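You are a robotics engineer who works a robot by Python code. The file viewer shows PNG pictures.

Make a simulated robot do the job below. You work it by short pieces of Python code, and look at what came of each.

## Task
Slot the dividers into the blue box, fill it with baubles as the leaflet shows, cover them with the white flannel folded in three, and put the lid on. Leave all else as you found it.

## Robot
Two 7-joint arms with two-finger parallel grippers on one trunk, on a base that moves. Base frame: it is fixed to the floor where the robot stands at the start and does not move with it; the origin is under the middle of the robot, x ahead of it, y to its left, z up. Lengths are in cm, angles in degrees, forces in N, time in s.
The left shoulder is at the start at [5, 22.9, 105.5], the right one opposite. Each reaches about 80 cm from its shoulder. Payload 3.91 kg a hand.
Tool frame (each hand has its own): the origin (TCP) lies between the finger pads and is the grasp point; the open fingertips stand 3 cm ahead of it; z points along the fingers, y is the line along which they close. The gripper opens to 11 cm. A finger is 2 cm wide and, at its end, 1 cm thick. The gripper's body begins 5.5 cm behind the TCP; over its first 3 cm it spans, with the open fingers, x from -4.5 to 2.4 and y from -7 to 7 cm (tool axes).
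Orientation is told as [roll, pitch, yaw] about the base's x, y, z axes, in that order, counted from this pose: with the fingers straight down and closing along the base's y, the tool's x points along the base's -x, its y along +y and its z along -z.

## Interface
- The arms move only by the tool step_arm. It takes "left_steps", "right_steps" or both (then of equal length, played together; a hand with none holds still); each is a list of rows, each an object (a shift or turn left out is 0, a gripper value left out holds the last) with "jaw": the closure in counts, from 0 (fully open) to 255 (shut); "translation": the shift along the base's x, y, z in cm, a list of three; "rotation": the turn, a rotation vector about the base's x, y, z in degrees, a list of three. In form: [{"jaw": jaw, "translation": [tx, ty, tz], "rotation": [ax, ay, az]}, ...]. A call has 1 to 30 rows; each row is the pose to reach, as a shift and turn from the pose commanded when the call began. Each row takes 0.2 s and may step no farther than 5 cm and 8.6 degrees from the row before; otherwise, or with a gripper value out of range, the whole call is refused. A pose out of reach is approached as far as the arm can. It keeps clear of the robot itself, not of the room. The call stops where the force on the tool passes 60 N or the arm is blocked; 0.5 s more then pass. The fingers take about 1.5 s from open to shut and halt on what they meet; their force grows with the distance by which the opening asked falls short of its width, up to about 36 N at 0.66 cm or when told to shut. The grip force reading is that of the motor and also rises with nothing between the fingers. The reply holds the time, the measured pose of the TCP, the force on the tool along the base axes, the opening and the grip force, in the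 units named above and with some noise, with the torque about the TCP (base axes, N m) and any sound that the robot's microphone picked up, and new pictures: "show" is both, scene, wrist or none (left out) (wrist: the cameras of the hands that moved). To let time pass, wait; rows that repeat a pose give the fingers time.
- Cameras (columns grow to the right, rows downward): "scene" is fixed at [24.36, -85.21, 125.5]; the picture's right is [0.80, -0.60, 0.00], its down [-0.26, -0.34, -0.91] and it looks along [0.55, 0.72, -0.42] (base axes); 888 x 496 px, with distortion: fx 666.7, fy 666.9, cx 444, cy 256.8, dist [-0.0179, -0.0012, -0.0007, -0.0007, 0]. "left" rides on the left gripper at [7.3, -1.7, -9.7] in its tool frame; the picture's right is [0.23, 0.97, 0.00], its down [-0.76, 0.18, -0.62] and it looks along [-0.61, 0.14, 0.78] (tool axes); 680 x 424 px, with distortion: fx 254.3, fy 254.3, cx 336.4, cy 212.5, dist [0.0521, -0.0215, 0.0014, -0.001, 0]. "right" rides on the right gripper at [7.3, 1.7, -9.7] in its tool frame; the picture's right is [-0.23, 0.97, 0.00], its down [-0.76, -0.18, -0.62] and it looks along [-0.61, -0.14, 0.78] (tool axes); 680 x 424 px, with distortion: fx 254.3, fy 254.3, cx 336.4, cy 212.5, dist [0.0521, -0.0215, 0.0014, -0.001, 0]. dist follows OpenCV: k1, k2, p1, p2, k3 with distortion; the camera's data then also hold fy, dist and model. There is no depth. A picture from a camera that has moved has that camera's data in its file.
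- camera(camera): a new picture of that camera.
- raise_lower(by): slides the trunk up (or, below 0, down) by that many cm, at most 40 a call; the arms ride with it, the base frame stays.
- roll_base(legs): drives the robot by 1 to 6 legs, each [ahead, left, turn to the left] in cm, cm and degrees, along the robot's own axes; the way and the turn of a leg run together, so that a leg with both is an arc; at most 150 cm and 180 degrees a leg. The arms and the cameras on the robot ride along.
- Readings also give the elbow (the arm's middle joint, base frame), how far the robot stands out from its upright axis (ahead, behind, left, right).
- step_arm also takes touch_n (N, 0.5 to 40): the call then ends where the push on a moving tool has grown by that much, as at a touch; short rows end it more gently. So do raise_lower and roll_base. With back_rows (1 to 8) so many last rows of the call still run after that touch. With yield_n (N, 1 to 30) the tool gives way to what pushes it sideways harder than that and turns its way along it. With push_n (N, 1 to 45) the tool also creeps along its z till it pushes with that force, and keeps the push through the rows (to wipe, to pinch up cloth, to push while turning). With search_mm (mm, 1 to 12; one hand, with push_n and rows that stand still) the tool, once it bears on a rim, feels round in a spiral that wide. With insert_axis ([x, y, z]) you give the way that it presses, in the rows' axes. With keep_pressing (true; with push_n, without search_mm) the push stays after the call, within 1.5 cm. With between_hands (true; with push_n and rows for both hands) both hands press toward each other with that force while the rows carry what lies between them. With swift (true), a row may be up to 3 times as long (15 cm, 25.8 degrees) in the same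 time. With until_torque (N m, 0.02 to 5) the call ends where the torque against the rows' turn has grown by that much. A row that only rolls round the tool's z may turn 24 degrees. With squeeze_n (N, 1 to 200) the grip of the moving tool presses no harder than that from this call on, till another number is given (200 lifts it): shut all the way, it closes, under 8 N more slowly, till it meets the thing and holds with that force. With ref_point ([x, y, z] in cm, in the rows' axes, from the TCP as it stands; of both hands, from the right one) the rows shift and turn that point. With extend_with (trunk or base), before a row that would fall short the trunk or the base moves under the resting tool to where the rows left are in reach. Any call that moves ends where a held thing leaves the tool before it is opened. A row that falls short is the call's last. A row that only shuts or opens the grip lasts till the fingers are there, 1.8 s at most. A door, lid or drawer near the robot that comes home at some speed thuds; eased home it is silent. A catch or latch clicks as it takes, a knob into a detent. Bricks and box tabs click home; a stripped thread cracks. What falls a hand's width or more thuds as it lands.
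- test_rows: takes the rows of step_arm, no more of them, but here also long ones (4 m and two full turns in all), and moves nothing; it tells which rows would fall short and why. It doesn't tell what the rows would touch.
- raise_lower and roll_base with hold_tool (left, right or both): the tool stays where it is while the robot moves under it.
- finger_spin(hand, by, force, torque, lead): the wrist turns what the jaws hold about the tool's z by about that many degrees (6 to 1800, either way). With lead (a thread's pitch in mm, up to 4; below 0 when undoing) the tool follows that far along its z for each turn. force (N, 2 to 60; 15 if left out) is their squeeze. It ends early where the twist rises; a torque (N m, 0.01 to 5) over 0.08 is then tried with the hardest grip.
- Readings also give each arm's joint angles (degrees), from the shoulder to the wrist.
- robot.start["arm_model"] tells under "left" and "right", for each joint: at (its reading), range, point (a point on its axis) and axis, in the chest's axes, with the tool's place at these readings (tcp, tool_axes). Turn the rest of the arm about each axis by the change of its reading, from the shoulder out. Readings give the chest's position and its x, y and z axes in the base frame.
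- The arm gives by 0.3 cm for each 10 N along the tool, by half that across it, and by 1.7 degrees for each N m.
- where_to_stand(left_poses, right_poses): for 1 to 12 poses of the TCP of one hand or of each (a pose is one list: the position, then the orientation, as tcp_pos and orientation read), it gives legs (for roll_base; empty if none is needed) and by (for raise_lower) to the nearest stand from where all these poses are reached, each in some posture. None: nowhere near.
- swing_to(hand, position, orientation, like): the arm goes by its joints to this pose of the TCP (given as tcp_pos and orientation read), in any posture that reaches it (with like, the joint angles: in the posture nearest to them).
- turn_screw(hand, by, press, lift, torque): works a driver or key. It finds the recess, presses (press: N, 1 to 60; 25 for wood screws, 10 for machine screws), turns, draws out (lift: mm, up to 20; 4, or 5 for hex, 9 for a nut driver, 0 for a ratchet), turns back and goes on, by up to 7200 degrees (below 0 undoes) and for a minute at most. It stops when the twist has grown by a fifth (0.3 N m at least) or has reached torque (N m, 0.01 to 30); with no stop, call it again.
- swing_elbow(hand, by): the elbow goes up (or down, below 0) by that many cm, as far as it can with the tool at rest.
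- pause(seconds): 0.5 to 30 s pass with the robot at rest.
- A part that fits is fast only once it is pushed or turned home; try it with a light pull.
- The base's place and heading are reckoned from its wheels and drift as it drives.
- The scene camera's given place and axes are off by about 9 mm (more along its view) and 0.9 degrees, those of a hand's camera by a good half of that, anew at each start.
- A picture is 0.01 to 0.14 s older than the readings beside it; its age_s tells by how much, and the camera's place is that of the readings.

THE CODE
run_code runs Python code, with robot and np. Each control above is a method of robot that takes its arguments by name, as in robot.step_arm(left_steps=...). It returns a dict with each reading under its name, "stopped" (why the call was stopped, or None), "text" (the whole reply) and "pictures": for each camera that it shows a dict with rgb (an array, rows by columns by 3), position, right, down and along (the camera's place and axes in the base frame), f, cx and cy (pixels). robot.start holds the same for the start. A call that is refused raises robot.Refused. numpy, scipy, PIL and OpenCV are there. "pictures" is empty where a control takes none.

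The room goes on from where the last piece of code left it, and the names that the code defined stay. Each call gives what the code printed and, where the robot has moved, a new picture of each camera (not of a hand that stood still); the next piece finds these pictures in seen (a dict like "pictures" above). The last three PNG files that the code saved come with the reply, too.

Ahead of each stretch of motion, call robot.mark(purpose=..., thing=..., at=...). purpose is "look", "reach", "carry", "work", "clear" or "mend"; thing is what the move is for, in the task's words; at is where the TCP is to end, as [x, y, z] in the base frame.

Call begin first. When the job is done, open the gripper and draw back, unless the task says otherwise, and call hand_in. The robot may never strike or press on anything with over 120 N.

Request:
begin()

```text
The code runs in /workdir/runs/start0.
time: 0.0
left_tcp_pos: [48.43, 17.94, 92.95]
left_orientation: [0.0, 0.0, 0.0]
left_ft_force: [-0.2, 0.3, 0.9]
left_ft_torque: [0.01, -0.01, 0.0]
left_width: 11.03
left_grasp_force: 0.1
left_joint angles: [74.7, 34.1, -56.5, 94.6, 78.2, -115.2, 54.1]
left_elbow: [30.83, 38.86, 99.3]
right_tcp_pos: [37.74, -17.72, 103.24]
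right_orientation: [0.0, 0.0, 0.0]
right_ft_force: [0.7, -0.2, 0.7]
right_ft_torque: [0.0, -0.02, -0.01]
right_width: 10.99
right_grasp_force: 0.2
right_joint angles: [96.3, 43.8, -64.6, 112.9, -73.0, 115.2, -106.1]
right_elbow: [28.15, -42.93, 108.99]
trunk travel left (down, up): [-27.5, 22.8]
robot x, y, heading: [0.32, -0.16, -0.2]
stands out: [53.3, 29.5, 46.3, 49.9]
chest position: [0.0, -0.09, 105.5]
chest axes: [[1.0, 0.0, 0.0], [0.0, 1.0, 0.0], [0.0, 0.0, 1.0]]
at 0 s; pictures: scene, right, left
```

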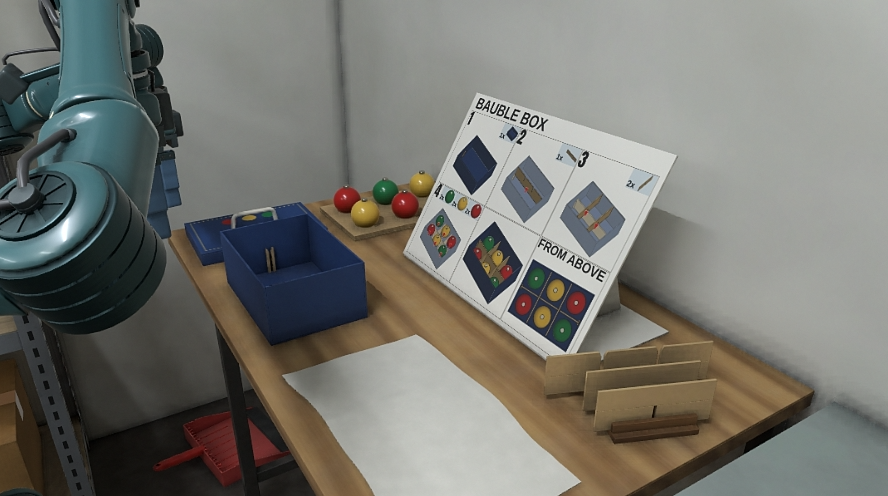

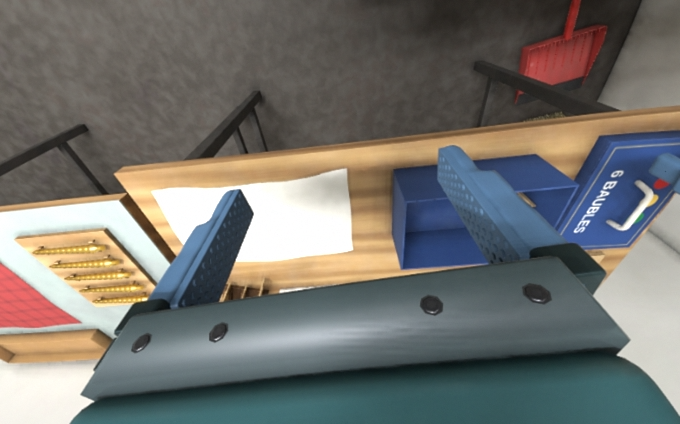

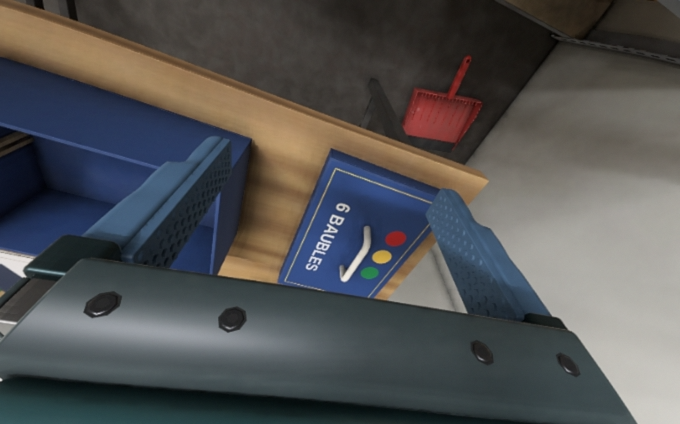

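```python
import numpy as np, cv2
from PIL import Image
S=robot.start
print(S.keys())
for k,p in S['pictures'].items():
    print(k,{a:(b if a!='rgb' else b.shape) for a,b in p.items()})
print(S['arm_model'])
def crop(img,x0,y0,x1,y1,s,name):
    im=Image.fromarray(img[y0:y1,x0:x1]).resize(((x1-x0)*s,(y1-y0)*s),Image.BICUBIC); im.save(name)
sc=S['pictures']['scene']['rgb']
crop(sc,390,80,690,370,4,'a.png')
crop(sc,160,150,450,360,4,'b.png')
crop(sc,520,320,740,460,5,'c.png')
```

```text
dict_keys(['stopped', 'text', 'time', 'left_tcp_pos', 'left_orientation', 'left_ft_force', 'left_ft_torque', 'left_width', 'left_grasp_force', 'left_joint angles', 'left_elbow', 'right_tcp_pos', 'right_orientation', 'right_ft_force', 'right_ft_torque', 'right_width', 'right_grasp_force', 'right_joint angles', 'right_elbow', 'trunk travel left (down, up)', 'robot x, y, heading', 'stands out', 'chest position', 'chest axes', 'pictures', 'arm_model'])
scene {'position': array([ 24.36, -85.21, 125.5 ]), 'right': array([ 0.7964, -0.6048,  0.    ]), 'down': array([-0.2558, -0.3368, -0.9061]), 'along': array([ 0.548 ,  0.7216, -0.423 ]), 'f': 666.7, 'cx': 444.0, 'cy': 256.8, 'fy': 666.9, 'dist': array([-0.0179, -0.0012, -0.0007, -0.0007,  0.    ]), 'model': 'radial', 'age_s': 0.107, 'rgb': (496, 888, 3)}
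right {'position': array([ 30.25, -16.03, 112.99]), 'right': array([ 0.2282,  0.9736, -0.001 ]), 'down': array([ 0.761 , -0.1777,  0.6239]), 'along': array([ 0.6073, -0.1432, -0.7815]), 'f': 254.3, 'cx': 336.4, 'cy': 212.5, 'fy': 254.3, 'dist': array([ 0.0521, -0.0215,  0.0014, -0.001 ,  0.    ]), 'model': 'radial', 'age_s': 0.101, 'rgb': (424, 680, 3)}
left {'position': array([ 41.31,  16.3 , 102.55]), 'right': array([-2.277e-01,  9.737e-01, -4.000e-04]), 'down': array([0.7614, 0.1783, 0.6233]), 'along': array([ 0.607 ,  0.1417, -0.7821]), 'f': 254.3, 'cx': 336.4, 'cy': 212.5, 'fy': 254.3, 'dist': array([ 0.0521, -0.0215,  0.0014, -0.001 ,  0.    ]), 'model': 'radial', 'age_s': 0.085, 'rgb': (424, 680, 3)}
{'left': {'at': [74.66, 34.14, -56.47, 94.62, 78.19, -115.17, 54.09], 'range': [[-66.0, 170.0], [-23.0, 147.0], [-147.0, 147.0], [2.0, 144.0], [-164.0, 164.0], [-115.0, 115.0], [-172.0, 172.0]], 'point': [[5.0, 16.46, 0.0], [5.0, 22.9, 0.0], [12.42, 28.12, -2.04], [30.94, 38.92, -5.97], [37.72, 32.89, -2.26], [48.55, 17.93, 6.42], [48.55, 17.93, 0.92]], 'axis': [[0.0, -1.0, 0.0], [0.2645, 0.0, 0.9644], [-0.7982, -0.5612, 0.2189], [0.0784, -0.4571, -0.8859], [-0.5309, 0.733, -0.4252], [-0.8099, -0.5866, 0.0], [0.0, 0.0, 1.0]], 'slides': [False, False, False, False, False, False, False], 'tcp': [48.55, 17.93, -12.58], 'tool_axes': [[-1.0, 0.0, 0.0], [0.0, 1.0, 0.0], [0.0, 0.0, -1.0]]}, 'right': {'at': [96.28, 43.84, -64.6, 112.89, -72.96, 115.16, -106.09], 'range': [[-66.0, 170.0], [-23.0, 147.0], [-147.0, 147.0], [2.0, 144.0], [-164.0, 164.0], [-115.0, 115.0], [-172.0, 172.0]], 'point': [[5.0, -16.46, 0.0], [5.0, -22.9, 0.0], [11.67, -29.34, 0.73], [28.38, -43.07, 3.44], [32.55, -35.49, 8.05], [37.67, -17.75, 16.72], [37.67, -17.75, 11.22]], 'axis': [[0.0, -1.0, 0.0],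 [0.1094, 0.0, -0.994], [0.717, -0.6926, 0.0789], [-0.3941, -0.3094, 0.8654], [0.2508, 0.8697, 0.4251], [-0.9608, 0.2771, 0.0001], [-0.0001, 0.0, -1.0]], 'slides': [False, False, False, False, False, False, False], 'tcp': [37.67, -17.75, -2.28], 'tool_axes': [[-1.0, -0.0001, 0.0001], [-0.0001, 1.0, 0.0], [-0.0001, 0.0, -1.0]]}}
at 0 s; pictures: a.png, b.png, c.png
```

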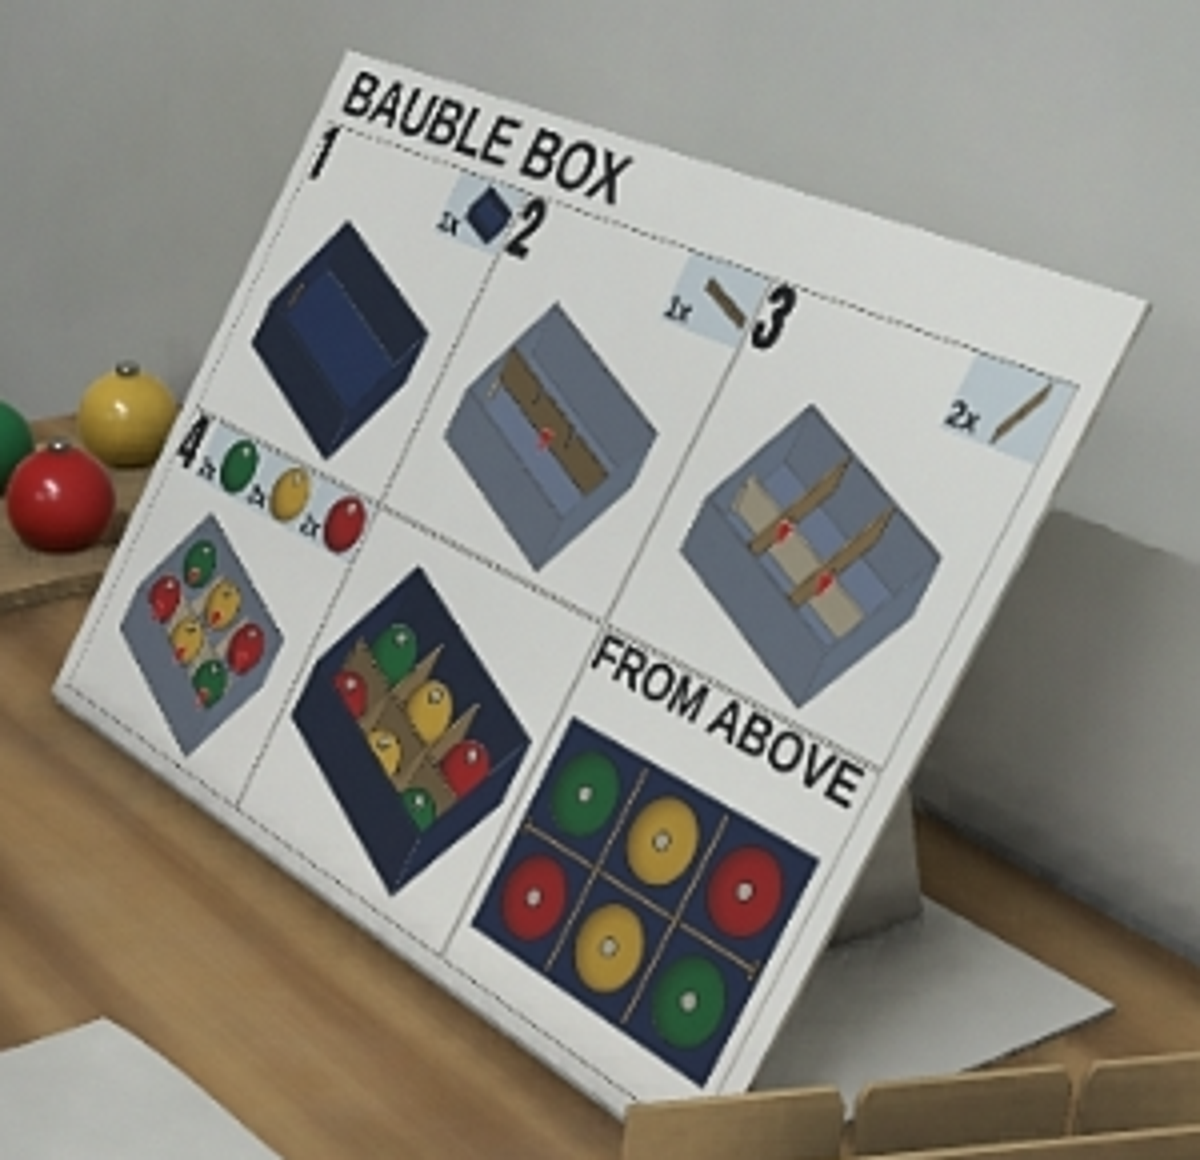

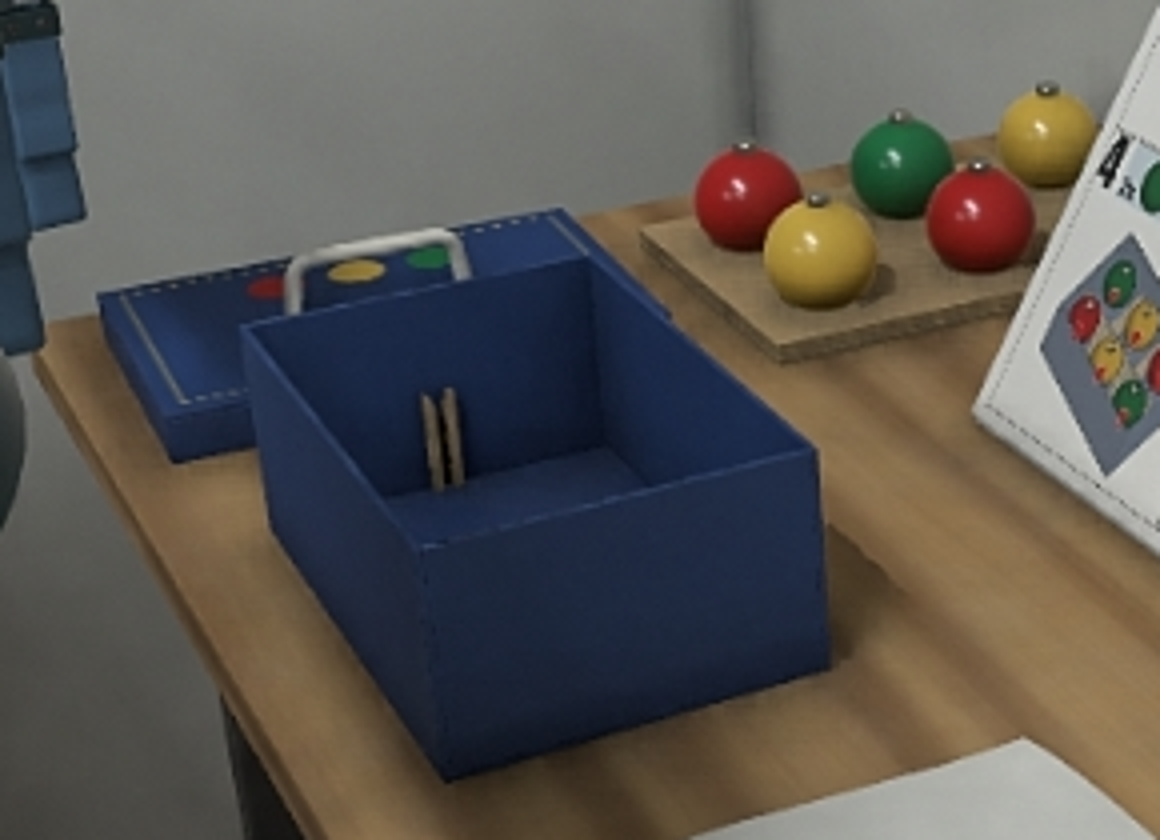

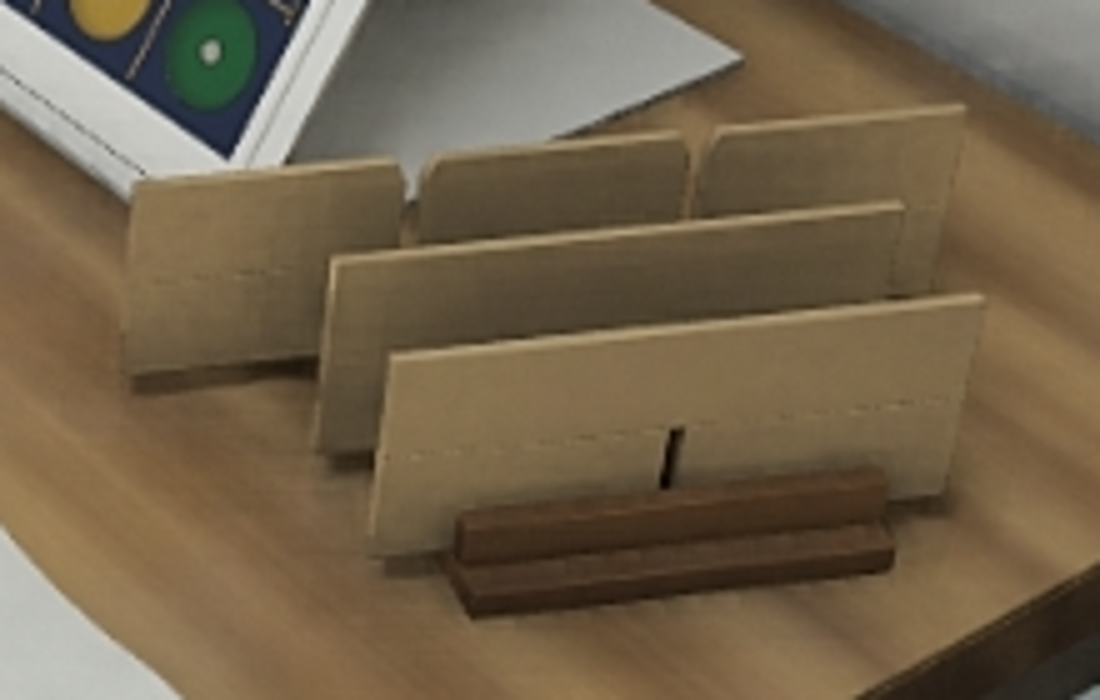

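```python
def K(p): return np.array([[p['f'],0,p['cx']],[0,p.get('fy',p['f']),p['cy']],[0,0,1.]])
def Rm(p): return np.array([p['right'],p['down'],p['along']],float)
def ray(p,u,v):
    n=cv2.undistortPoints(np.array([[[u,v]]],float),K(p),np.array(p['dist'],float))[0,0]
    d=Rm(p).T@np.array([n[0],n[1],1.]); return np.array(p['position'],float),d/np.linalg.norm(d)
def onz(p,u,v,z):
    o,d=ray(p,u,v); return o+d*(z-o[2])/d[2]
def onplane(p,u,v,P,n):
    o,d=ray(p,u,v); n=np.array(n,float); return o+d*((np.array(P)-o)@n)/(d@n)
def proj(p,X):
    X=np.atleast_2d(np.array(X,float)); c=(X-np.array(p['position']))@Rm(p).T
    uv,_=cv2.projectPoints(c,np.zeros(3),np.zeros(3),K(p),np.array(p['dist'],float)); return uv[:,0]
def tri(*obs):
    A=np.zeros((3,3));b=np.zeros(3);rs=[]
    for p,u,v in obs:
        o,d=ray(p,u,v);M=np.eye(3)-np.outer(d,d);A+=M;b+=M@o;rs.append((o,M))
    X=np.linalg.solve(A,b); return X,[round(float(np.linalg.norm(M@(X-o))),2) for o,M in rs]
def gcrop(img,x0,y0,x1,y1,s,name,step=20,pts=None,gain=1.0):
    if isinstance(img,dict): img=img['rgb']
    a=img[y0:y1,x0:x1].astype(float)
    a=255*np.clip(a/255,0,1)**(1/gain)
    im=cv2.resize(a.astype(np.uint8),None,fx=s,fy=s,interpolation=cv2.INTER_CUBIC)
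    for x in range((x0+step-1)//step*step,x1,step):
        X=int((x-x0+0.5)*s); cv2.line(im,(X,0),(X,8),(255,0,255),1); cv2.putText(im,str(x),(X-12,20),0,0.38,(255,0,255),1)
        for y in range((y0+step-1)//step*step,y1,step):
            Y=int((y-y0+0.5)*s); cv2.circle(im,(X,Y),1,(255,0,255),-1)
    for y in range((y0+step-1)//step*step,y1,step):
        Y=int((y-y0+0.5)*s); cv2.line(im,(0,Y),(8,Y),(255,0,255),1); cv2.putText(im,str(y),(10,Y+4),0,0.38,(255,0,255),1)
    if pts is not None:
        for u,v in pts:
            if abs(u)<5000 and abs(v)<5000:
                cv2.drawMarker(im,(int((u-x0+.5)*s),int((v-y0+.5)*s)),(0,255,0),cv2.MARKER_CROSS,9,1)
    Image.fromarray(im).save(name)
P0=S['pictures']
gcrop(P0['right'],370,90,680,290,4,'a.png',gain=1.3)
gcrop(P0['left'],0,30,500,310,3,'b.png',gain=1.3)
gcrop(P0['right'],100,140,400,320,4,'c.png')
```

```text
at 0 s; pictures: a.png, b.png, c.png
```

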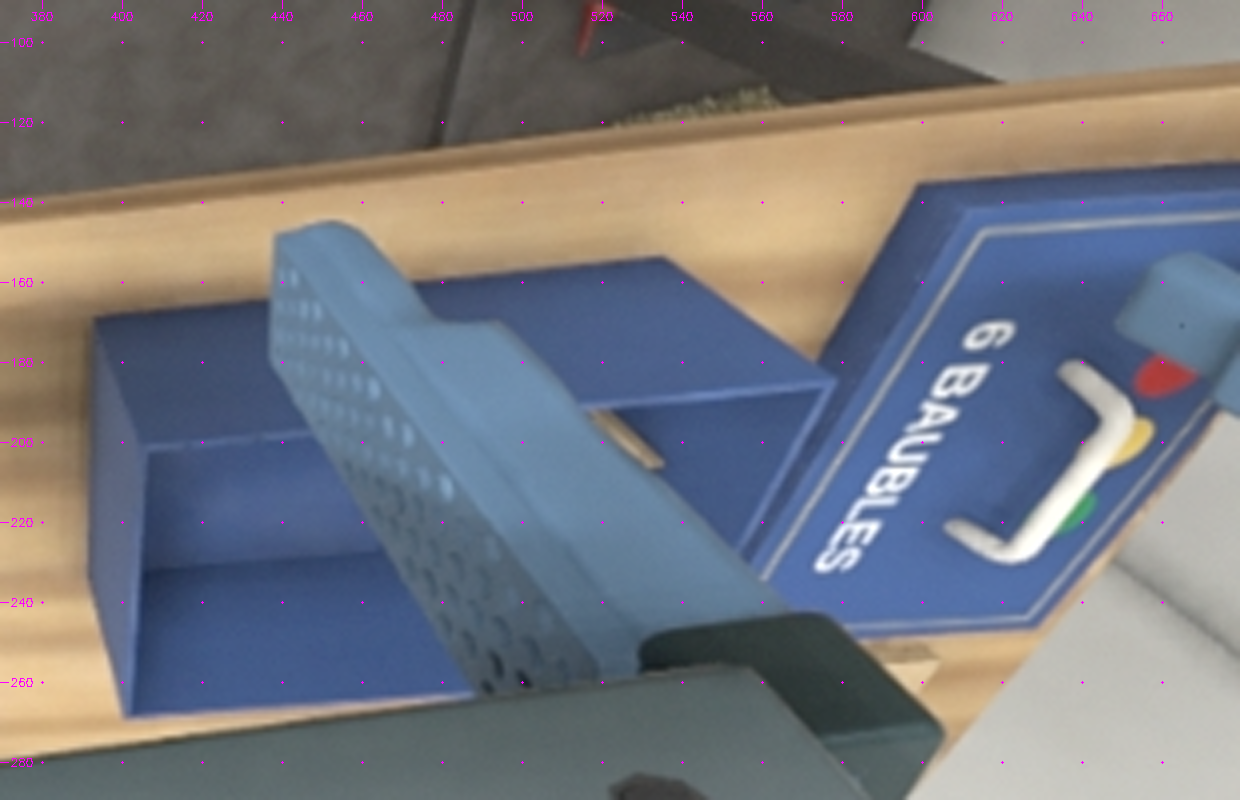

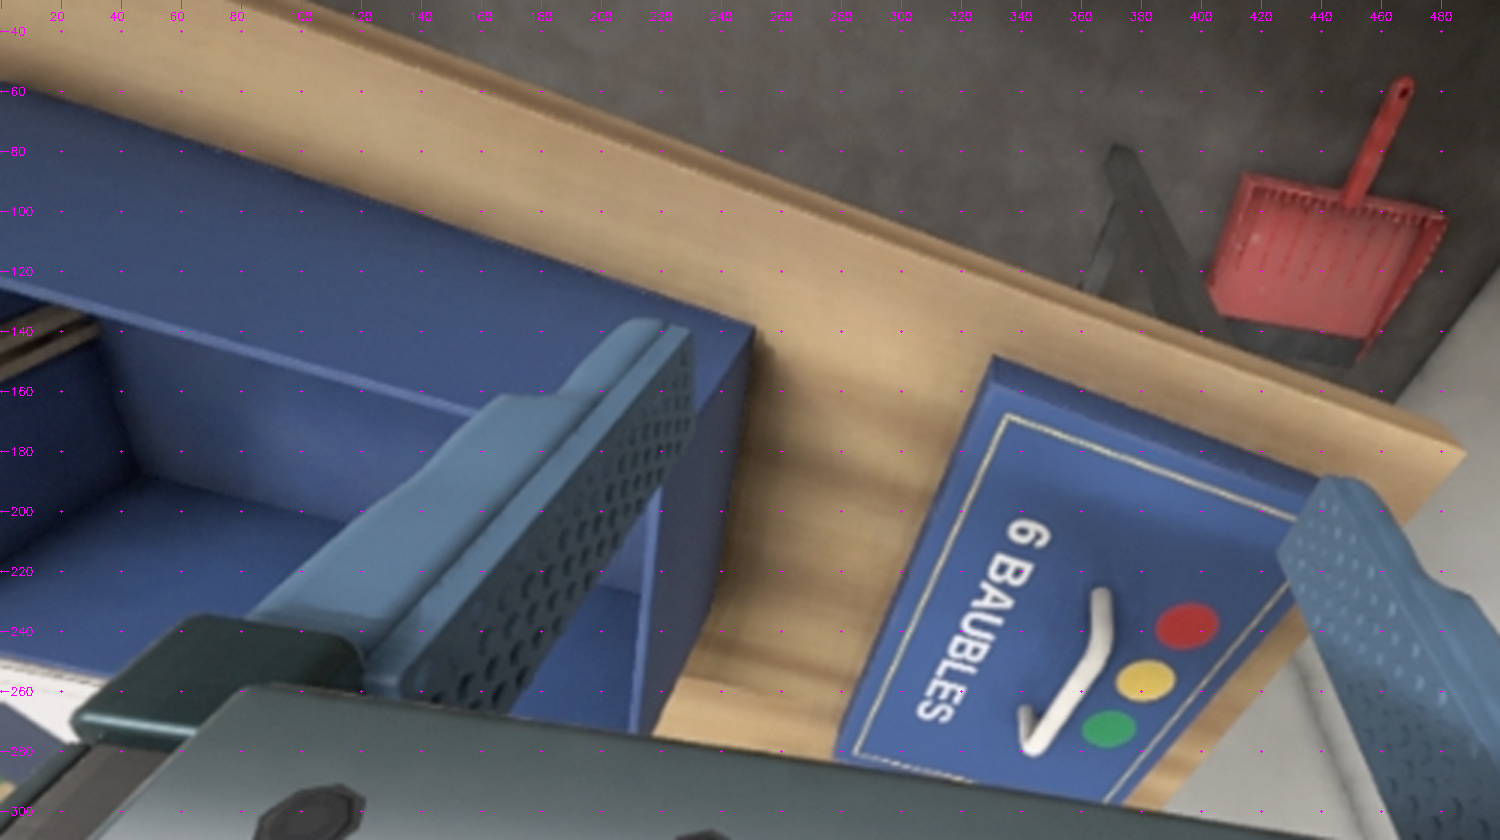

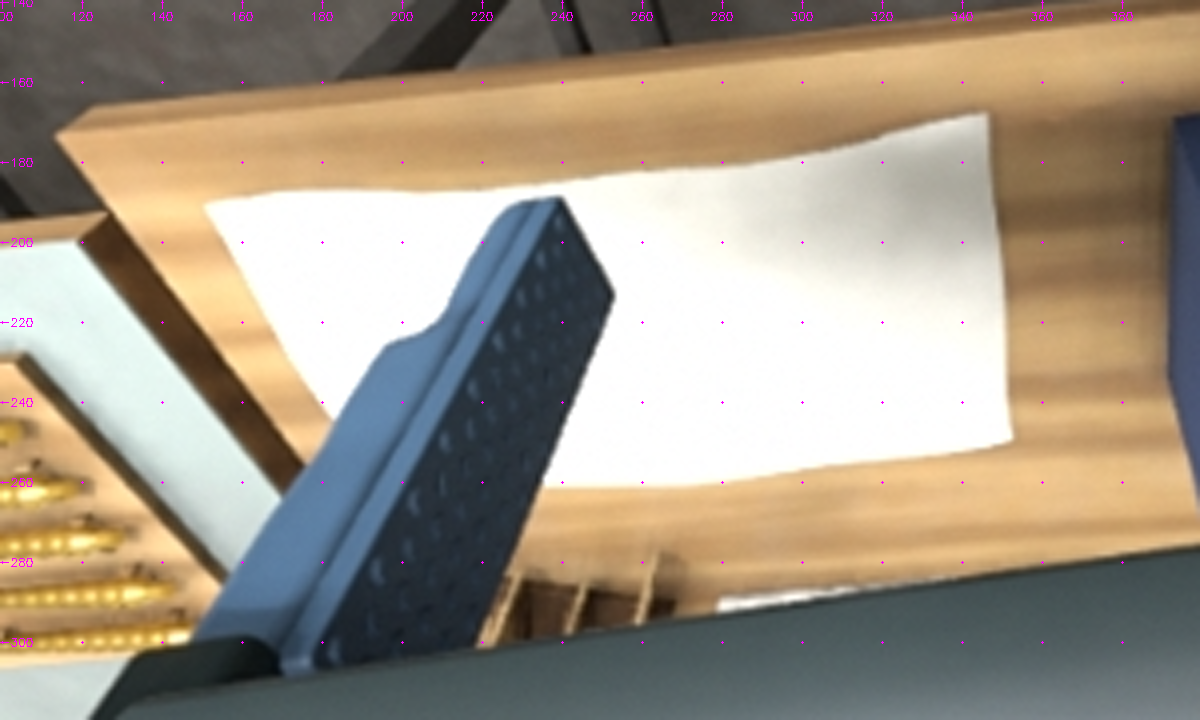

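```python
sc,Rr,Ll=P0['scene'],P0['right'],P0['left']
def b2s(x,y): return (160+x/4-.4,150+y/4-.4)
pts={
'box near-right bottom':[(sc,*b2s(447,780)),(Rr,393,169)],
'box near-left bottom':[(sc,*b2s(270,528)),(Rr,535,153.5),(Ll,251,138.5)],
'box near-right top':[(sc,*b2s(420,547)),(Rr,405,201)],
'box near-left top':[(sc,*b2s(242,326)),(Rr,578,184.5)],
'box far-right top':[(sc,*b2s(818,448)),(Rr,400.5,268.5)],
'box far-right bottom':[(sc,*b2s(830,667)),(Rr,392,235)],
'lid near-right bottom':[(sc,*b2s(175,462)),(Rr,599,135.5),(Ll,331,148)],
'lid near-right line':[(sc,*b2s(183,403)),(Rr,615,147.5),(Ll,335.5,168)],
'lid far-left line':[(sc,*b2s(550,217)),(Rr,626,243.5)],
'red dot':[(sc,*b2s(272,288)),(Rr,661,183),(Ll,395.5,238)],
'yellow dot':[(sc,*b2s(356,270)),(Ll,381.5,256.3)],
'cloth near-left':[(sc,282.5,375.5),(Rr,346.5,168)],
'cloth far-left':[(sc,416,334.7),(Rr,352.5,249.5)],
'table near-left':[(sc,167,237.5),(Ll,488,181)],
}
for k,o in pts.items():
    X,r=tri(*o); print(k,X.round(1),r)
gcrop(sc,270,310,740,496,3,'a.png')
gcrop(sc,160,150,450,360,5,'b.png',gain=1.4)
```

```text
box near-right bottom [ 51.3 -11.9  77.8] [0.11, 0.11]
box near-left bottom [53.8  9.7 77.1] [0.51, 0.73, 0.44]
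box near-right top [ 51.4 -11.8  86.3] [0.19, 0.19]
box near-left top [53.1  8.  86.8] [0.14, 0.14]
box far-right top [ 65.1 -13.4  86.3] [0.28, 0.28]
box far-right bottom [ 65.2 -13.4  78. ] [0.03, 0.03]
lid near-right bottom [52.9 18.  77.1] [0.52, 0.83, 0.45]
lid near-right line [53.9 18.7 79.3] [0.52, 0.81, 0.42]
lid far-left line [73.5 25.5 81.1] [0.37, 0.37]
red dot [61.4 27.9 79.7] [0.62, 1.14, 0.6]
yellow dot [64.8 27.9 80. ] [0.14, 0.14]
cloth near-left [ 49.6 -19.   77.5] [0.11, 0.11]
cloth far-left [ 67.9 -21.5  77.8] [0.19, 0.19]
table near-left [52.6 37.6 76.1] [0.35, 0.35]
at 0 s; pictures: a.png, b.png
```

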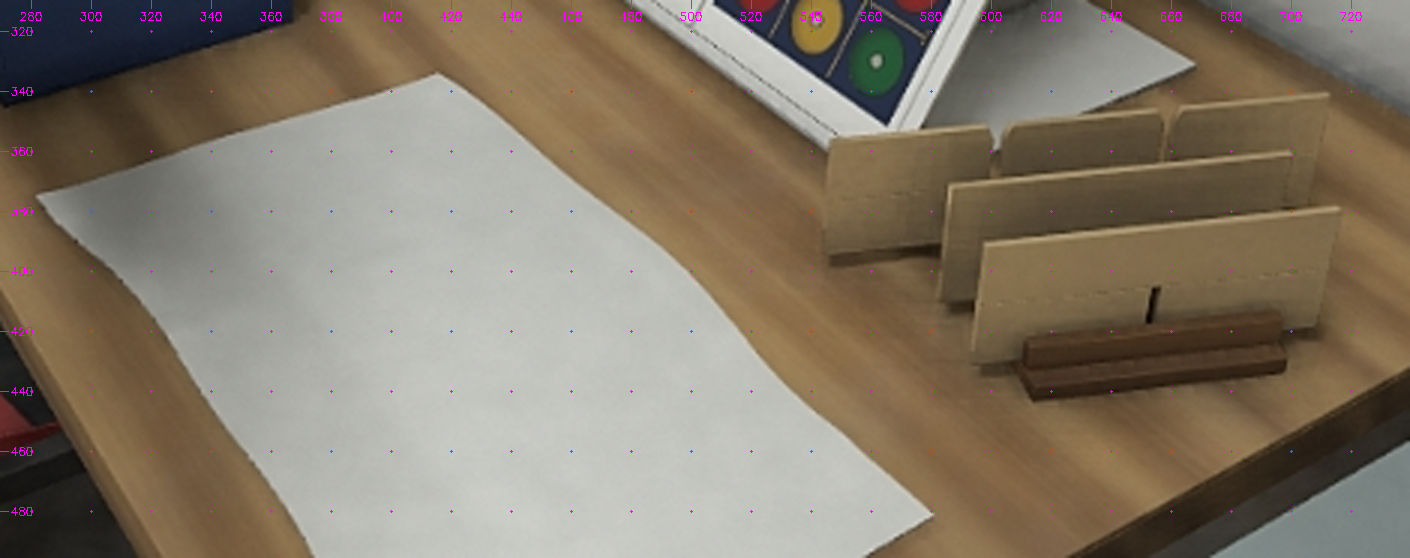

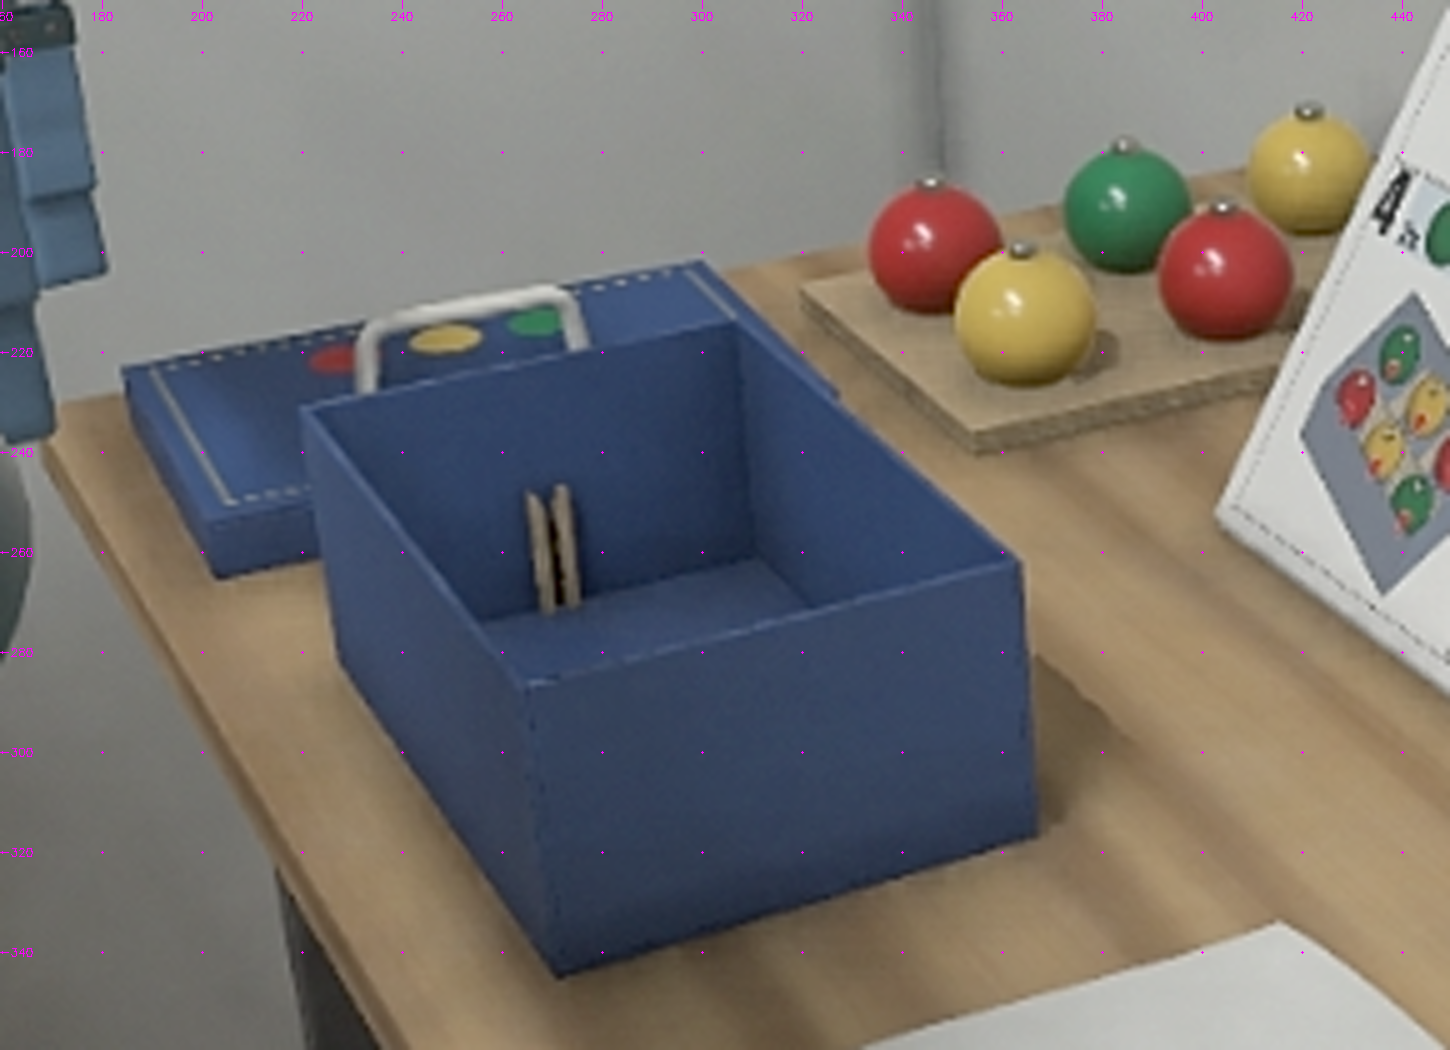

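```python
zt=77.6
def c2s(x,y): return (520+x/5-.4,320+y/5-.4)
for k,uv in {'cloth NL':(282.5,375.5),'cloth FL':(416,334.7),'cloth FR':(581,481.5),'leaf L':(403,254),'leaf R':(548,360),'leaf back':(668,331),'table FR':(814,392),
  'rack a':c2s(470,617),'rack b':c2s(893,570),'tray NR':(355.5,240),'tray NL':(320,210)}.items():
    print(k,onz(sc,*uv,zt).round(1))
for k,uv in {'cloth NL':(346.5,168),'cloth FL':(352.5,249.5),'cloth NR':(150.5,190.5),'table NR':(113.5,173)}.items():
    print('R',k,onz(Rr,*uv,zt).round(1))
# dividers
for k,(b,t) in {'long near':((125,375),(135,182)),'s1 near':((316,452),(333,258)),'s2 near':((370,555),(392,355)),'s2 far':((945,494),(984,297))}.items():
    B=onz(sc,*c2s(*b),zt+0.6); o,d=ray(sc,*c2s(*t)); s=((B-o)[:2]@d[:2])/(d[:2]@d[:2]); print(k,B.round(1),(o+s*d).round(1))
for k,t in {'long near':(135,182),'long far':(964,105),'slot1':(410,163),'slot2':(697,130),'s1n':(333,258),'s1f':(903,203),'s2n':(392,355),'s2f':(984,297)}.items():
    print(k,onz(sc,*c2s(*t),82.9).round(1))
print(tri((sc,*c2s(135,182)),(Rr,263,279)),tri((sc,*c2s(333,258)),(Rr,245.5,285.5)),tri((sc,*c2s(392,355)),(Rr,229,283)))
for k,(u,v,r) in {'red1':(346.6,199,13.4),'yel1':(364.7,213,14.1),'green1':(385.3,191.3,12.8),'red2':(404.8,204.2,13.5),'yel2':(421.5,184.3,12.4)}.items():
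    X=onz(sc,u,v,zt+3.2); dist=np.linalg.norm(X-sc['position']); print(k,X.round(1),'r',r/666.7*dist)
print('leaf top', [ (onplane(sc,*uv,[0,y,0],[0.12,1,0])).round(1) for uv,y in (((477,93),onz(sc,403,254,zt)@[0.12,1,0]),((678,155),onz(sc,548,360,zt)@[0.12,1,0]))])
```

```text
cloth NL [ 49.7 -19.   77.6]
cloth FL [ 68.3 -21.1  77.6]
cloth FR [ 65.5 -53.5  77.6]
leaf L [81.5  1.7 77.6]
leaf R [ 78.2 -36.3  77.6]
leaf back [ 96.4 -41.3  77.6]
table FR [ 98.5 -60.5  77.6]
rack a [ 72.5 -51.8  77.6]
rack b [ 80.9 -56.4  77.6]
tray NR [78.1 11.8 77.6]
tray NL [80.  29.1 77.6]
R cloth NL [ 49.5 -18.9  77.6]
R cloth FL [ 67.8 -21.5  77.6]
R cloth NR [ 46.3 -51.   77.6]
R table NR [ 42.3 -54.2  77.6]
long near [ 72.  -41.8  78.2] [ 72.  -41.7  83.5]
s1 near [ 73.4 -46.4  78.2] [ 73.4 -46.4  83.4]
s2 near [ 71.7 -49.6  78.2] [ 71.7 -49.5  83.5]
s2 far [ 83.4 -56.   78.2] [ 83.4 -55.9  83.5]
long near [ 72.7 -41.1  82.9]
long far [ 90.8 -50.8  82.9]
slot1 [ 78.3 -44.4  82.9]
slot2 [ 84.8 -47.6  82.9]
s1n [ 74.  -45.9  82.9]
s1f [ 85.9 -52.3  82.9]
s2n [ 72.3 -49.   82.9]
s2f [ 84.1 -55.5  82.9]
(array([ 71.30675823, -41.10317365,  81.30500222]), [2.09, 2.09]) (array([ 72.78934282, -45.78931067,  81.11978983]), [2.13, 2.13]) (array([ 71.23888158, -48.83676991,  81.00780761]), [2.11, 2.11])
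red1 [83.2 23.7 80.8] r 2.6453912577035648
yel1 [82.2 15.1 80.8] r 2.624530194330093
green1 [91.7 22.9 80.8] r 2.5915051358244665
red2 [90.7 14.4 80.8] r 2.5870806523310934
yel2 [100.   22.   80.8] r 2.5784654367573085
leaf top [array([ 9.590e+01, -1.000e-01,  1.035e+02]), array([ 96.6, -38.6, 101.8])]
at 0 s; pictures: none, as the robot has not moved
```

```python
gcrop(Rr,0,0,680,230,2,'a.png',gain=1.6)
gcrop(sc,0,230,400,496,3,'b.png',gain=1.6)
gcrop(sc,0,0,300,340,3,'c.png',gain=1.3)
for k,uv in {'foot L':(477,66),'foot L far':(488,75),'foot R':(258,93),'foot T2':(85,128),'dustpan handle':(575,0)}.items(): print(k,onz(Rr,*uv,0).round(1))
print('Lfoot',onz(Ll,373,79,0).round(1),'handle',onz(Ll,468,57,0).round(1),'wall',onz(Ll,555,38,0).round(1),onz(Ll,470,160,0).round(1), onz(Ll,680,62,0).round(1))
print('scene floor wall',onz(sc,88,440,0).round(1),onz(sc,225,398,0).round(1),'handle',onz(sc,155,468,2).round(1))
for kw in [dict(left_poses=[[130,0,90,0,0,0]]),dict(left_poses=[[100,22,83.5,0,0,0],[100,22,95,0,0,0]]),dict(right_poses=[[81,-46.5,84.5,0,0,-28],[81,-46.5,95,0,0,-28],[59,-2,84,0,0,-96]]),dict(right_poses=[[81,-46.5,84.5,0,0,-28],[81,-46.5,95,0,0,-28],[59,-2,84,0,0,84]],left_poses=[[100,22,83.5,0,0,0],[59,-2,84,0,0,40]])]:
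    r=robot.where_to_stand(**kw); print(r)
```

```text
foot L [60.2 32.3  0. ]
foot L far [64.5 36.7  0. ]
foot R [ 49.7 -53.7   0. ]
foot T2 [  46.7 -133.1    0. ]
dustpan handle [47.3 62.2  0. ]
Lfoot [57.9 33.7  0. ] handle [44.4 63.2  0. ] wall [33.3 87.9  0. ] [78.9 85.2  0. ] [ 28.1 136.1   0. ]
scene floor wall [33.6 92.4  0. ] [71.6 88.  -0. ] handle [45.1 67.1  2. ]
{'stopped': None, 'text': 'legs: None\nby: None', 'legs': None, 'by': None, 'pictures': {}}
{'stopped': None, 'text': 'legs: [[30.0, 7.5, 0.0], [0.0, 0.0, -90.0]]\nby: 0.0', 'legs': [[30.0, 7.5, 0.0], [0.0, 0.0, -90.0]], 'by': 0.0, 'pictures': {}}
{'stopped': None, 'text': 'legs: [[30.0, -15.0, 0.0]]\nby: 0.0', 'legs': [[30.0, -15.0, 0.0]], 'by': 0.0, 'pictures': {}}
{'stopped': None, 'text': 'legs: None\nby: None', 'legs': None, 'by': None, 'pictures': {}}
at 0 s; pictures: scene, a.png, b.png, c.png
```

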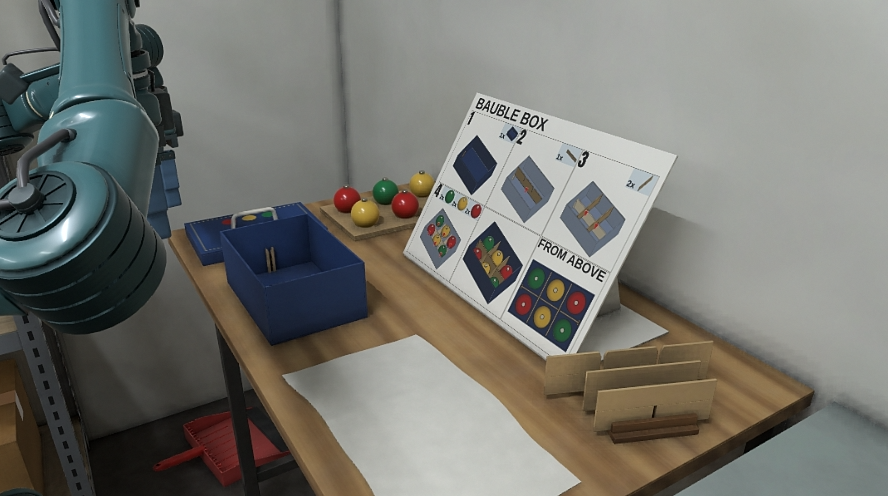

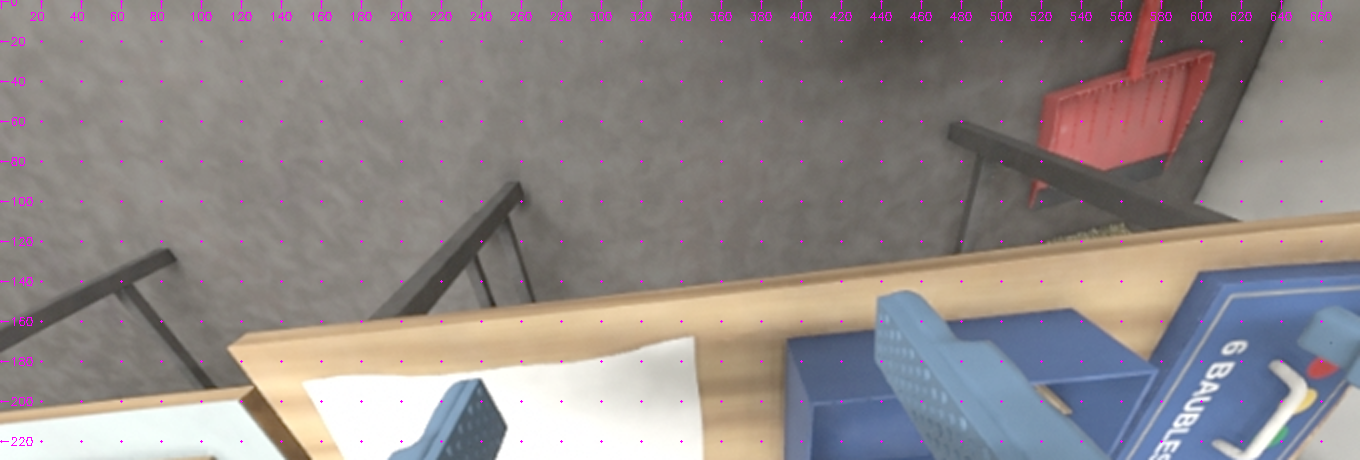

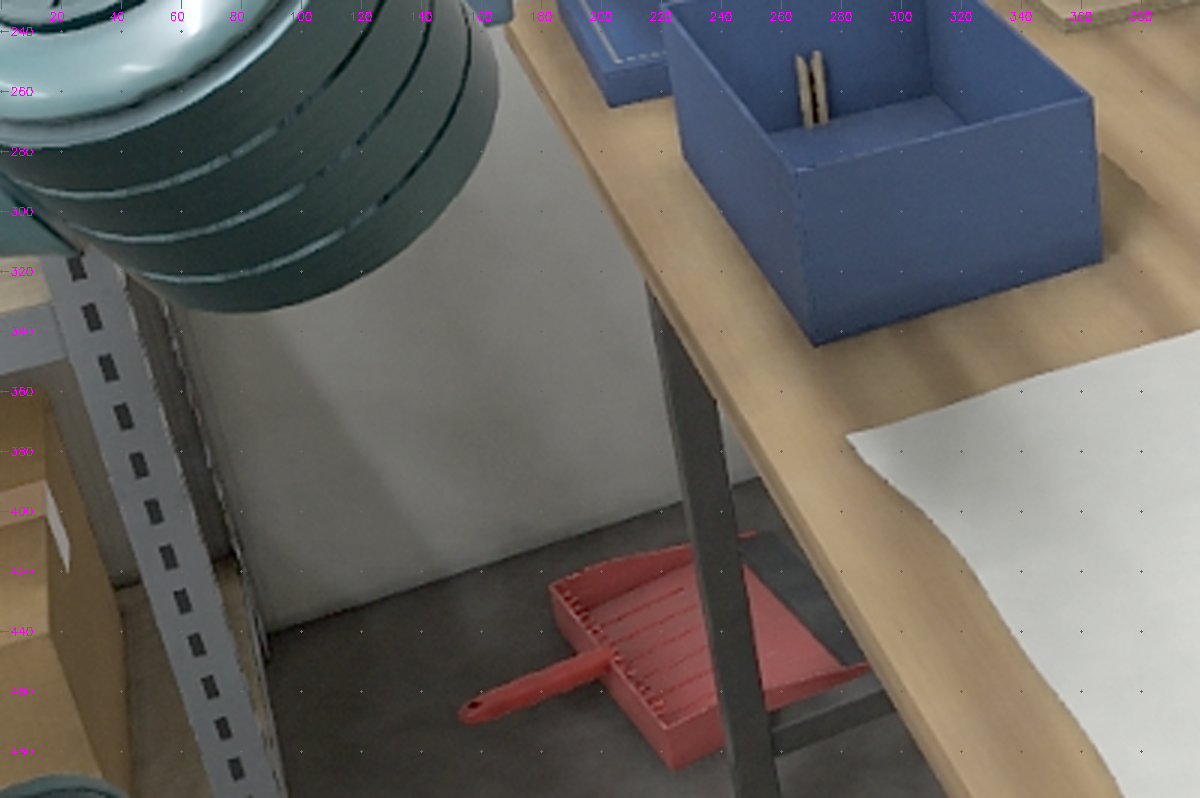

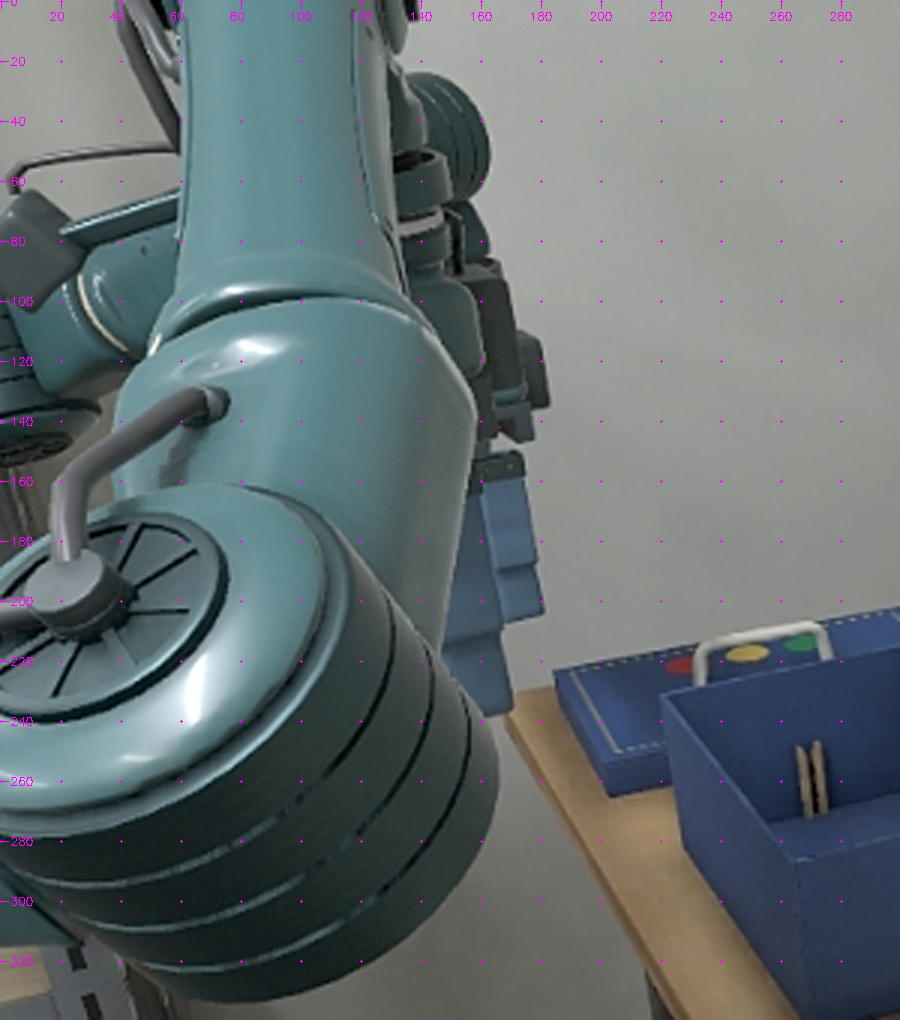

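```python
from scipy.spatial.transform import Rotation as Rot
from scipy.optimize import least_squares
AM=S['arm_model']
R0=np.diag([-1.,1,-1])
def o2R(o): return Rot.from_euler('xyz',o,degrees=True).as_matrix()@R0
def R2o(R): return Rot.from_matrix(R@R0.T).as_euler('xyz',degrees=True)
def rotm(a,t):
    a=np.array(a,float);a/=np.linalg.norm(a);Kx=np.array([[0,-a[2],a[1]],[a[2],0,-a[0]],[-a[1],a[0],0]]);return np.eye(3)+np.sin(t)*Kx+(1-np.cos(t))*Kx@Kx
def fk(h,q,full=False):
    m=AM[h];R=np.eye(3);t=np.zeros(3);P=[];A=[]
    for i in range(7):
        p=np.array(m['point'][i]);a=np.array(m['axis'][i]);P.append(R@p+t);A.append(R@a)
        Ri=rotm(a,np.radians(q[i]-m['at'][i]));t=t+R@(p-Ri@p);R=R@Ri
    X=R@np.array(m['tcp'])+t;Rt=R@np.array(m['tool_axes']).T
    return (X,Rt,np.array(P),np.array(A)) if full else (X,Rt)
def ik(h,X,R,q0,margin=3,it=60):
    lo,hi=np.array(AM[h]['range']).T;lo=lo+margin;hi=hi-margin;lo[5]-=margin;hi[5]+=margin
    q=np.clip(np.array(q0,float),lo,hi)
    for _ in range(it):
        x,Rt,P,A=fk(h,q,True)
        e=np.r_[X-x,20*Rot.from_matrix(R@Rt.T).as_rotvec()]
        if np.linalg.norm(e)<0.03:break
        J=np.vstack([np.cross(A,x-P).T,20*A.T]);free=np.ones(7,bool)
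        for k in range(3):
            Jf=J*free;dq=np.degrees(Jf.T@np.linalg.solve(Jf@Jf.T+1.0*np.eye(6),e))
            bad=((q<=lo+1e-6)&(dq<0))|((q>=hi-1e-6)&(dq>0))
            if not bad.any():break
            free&=~bad
        dq*=min(1,20/max(1e-9,np.abs(dq).max()));q=np.clip(q+dq,lo,hi)
    return q,np.linalg.norm(e)
def tochest(st,X,o):
    Rb=rotm([0,0,1],np.radians(st[2]));return Rb.T@(np.array(X,float)-[st[0],st[1],st[3]]),Rb.T@o2R(o)
for h in('left','right'):
    x,R,P,A=fk(h,S[h+'_joint angles'],True);print(x,R2o(R).round(1))
    q=np.array(S[h+'_joint angles'],float)
    for e in (2,10,20,30,40,60,120,144):
        q[3]=e;P=fk(h,q,True)[2];print(e,np.linalg.norm(P[5]-P[1]).round(1),end='; ')
    print()
for x in (85,90,95,100,105,110):
  for y in (-10,22):
    r=robot.where_to_stand(left_poses=[[x,y,86,0,0,0]]);print(x,y,r['legs'],r['by'])
```

```text
[ 48.54833569  17.91018846 -12.56578256] [ 0.  0. -0.]
2 61.1; 10 61.1; 20 60.8; 30 60.0; 40 58.7; 60 54.8; 120 34.0; 144 22.7; 
[ 37.671567   -17.7425644   -2.27021622] [-0.1 -0.   0. ]
2 61.1; 10 61.1; 20 60.8; 30 60.0; 40 58.7; 60 54.8; 120 34.0; 144 22.7; 
85 -10 [[30.0, -15.0, 0.0], [0.0, 0.0, -15.0]] 0.0
85 22 [[30.0, 0.0, 0.0], [0.0, 0.0, -15.0]] 0.0
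90 -10 [[30.0, -7.5, 0.0], [0.0, 0.0, -30.0]] 0.0
90 22 [[30.0, 0.0, 0.0], [0.0, 0.0, -15.0]] 0.0
95 -10 [[22.5, -15.0, 0.0], [0.0, 0.0, -60.0]] 0.0
95 22 [[30.0, 7.5, 0.0], [0.0, 0.0, -30.0]] 0.0
100 -10 [[30.0, 7.5, 0.0], [0.0, 0.0, -90.0]] 0.0
100 22 [[30.0, 7.5, 0.0], [0.0, 0.0, -30.0]] 0.0
105 -10 [[30.0, 7.5, 0.0], [0.0, 0.0, -90.0]] 0.0
105 22 [[30.0, 7.5, 0.0], [0.0, 0.0, -60.0]] -20.0
110 -10 None None
110 22 None None
at 0 s; pictures: scene
```

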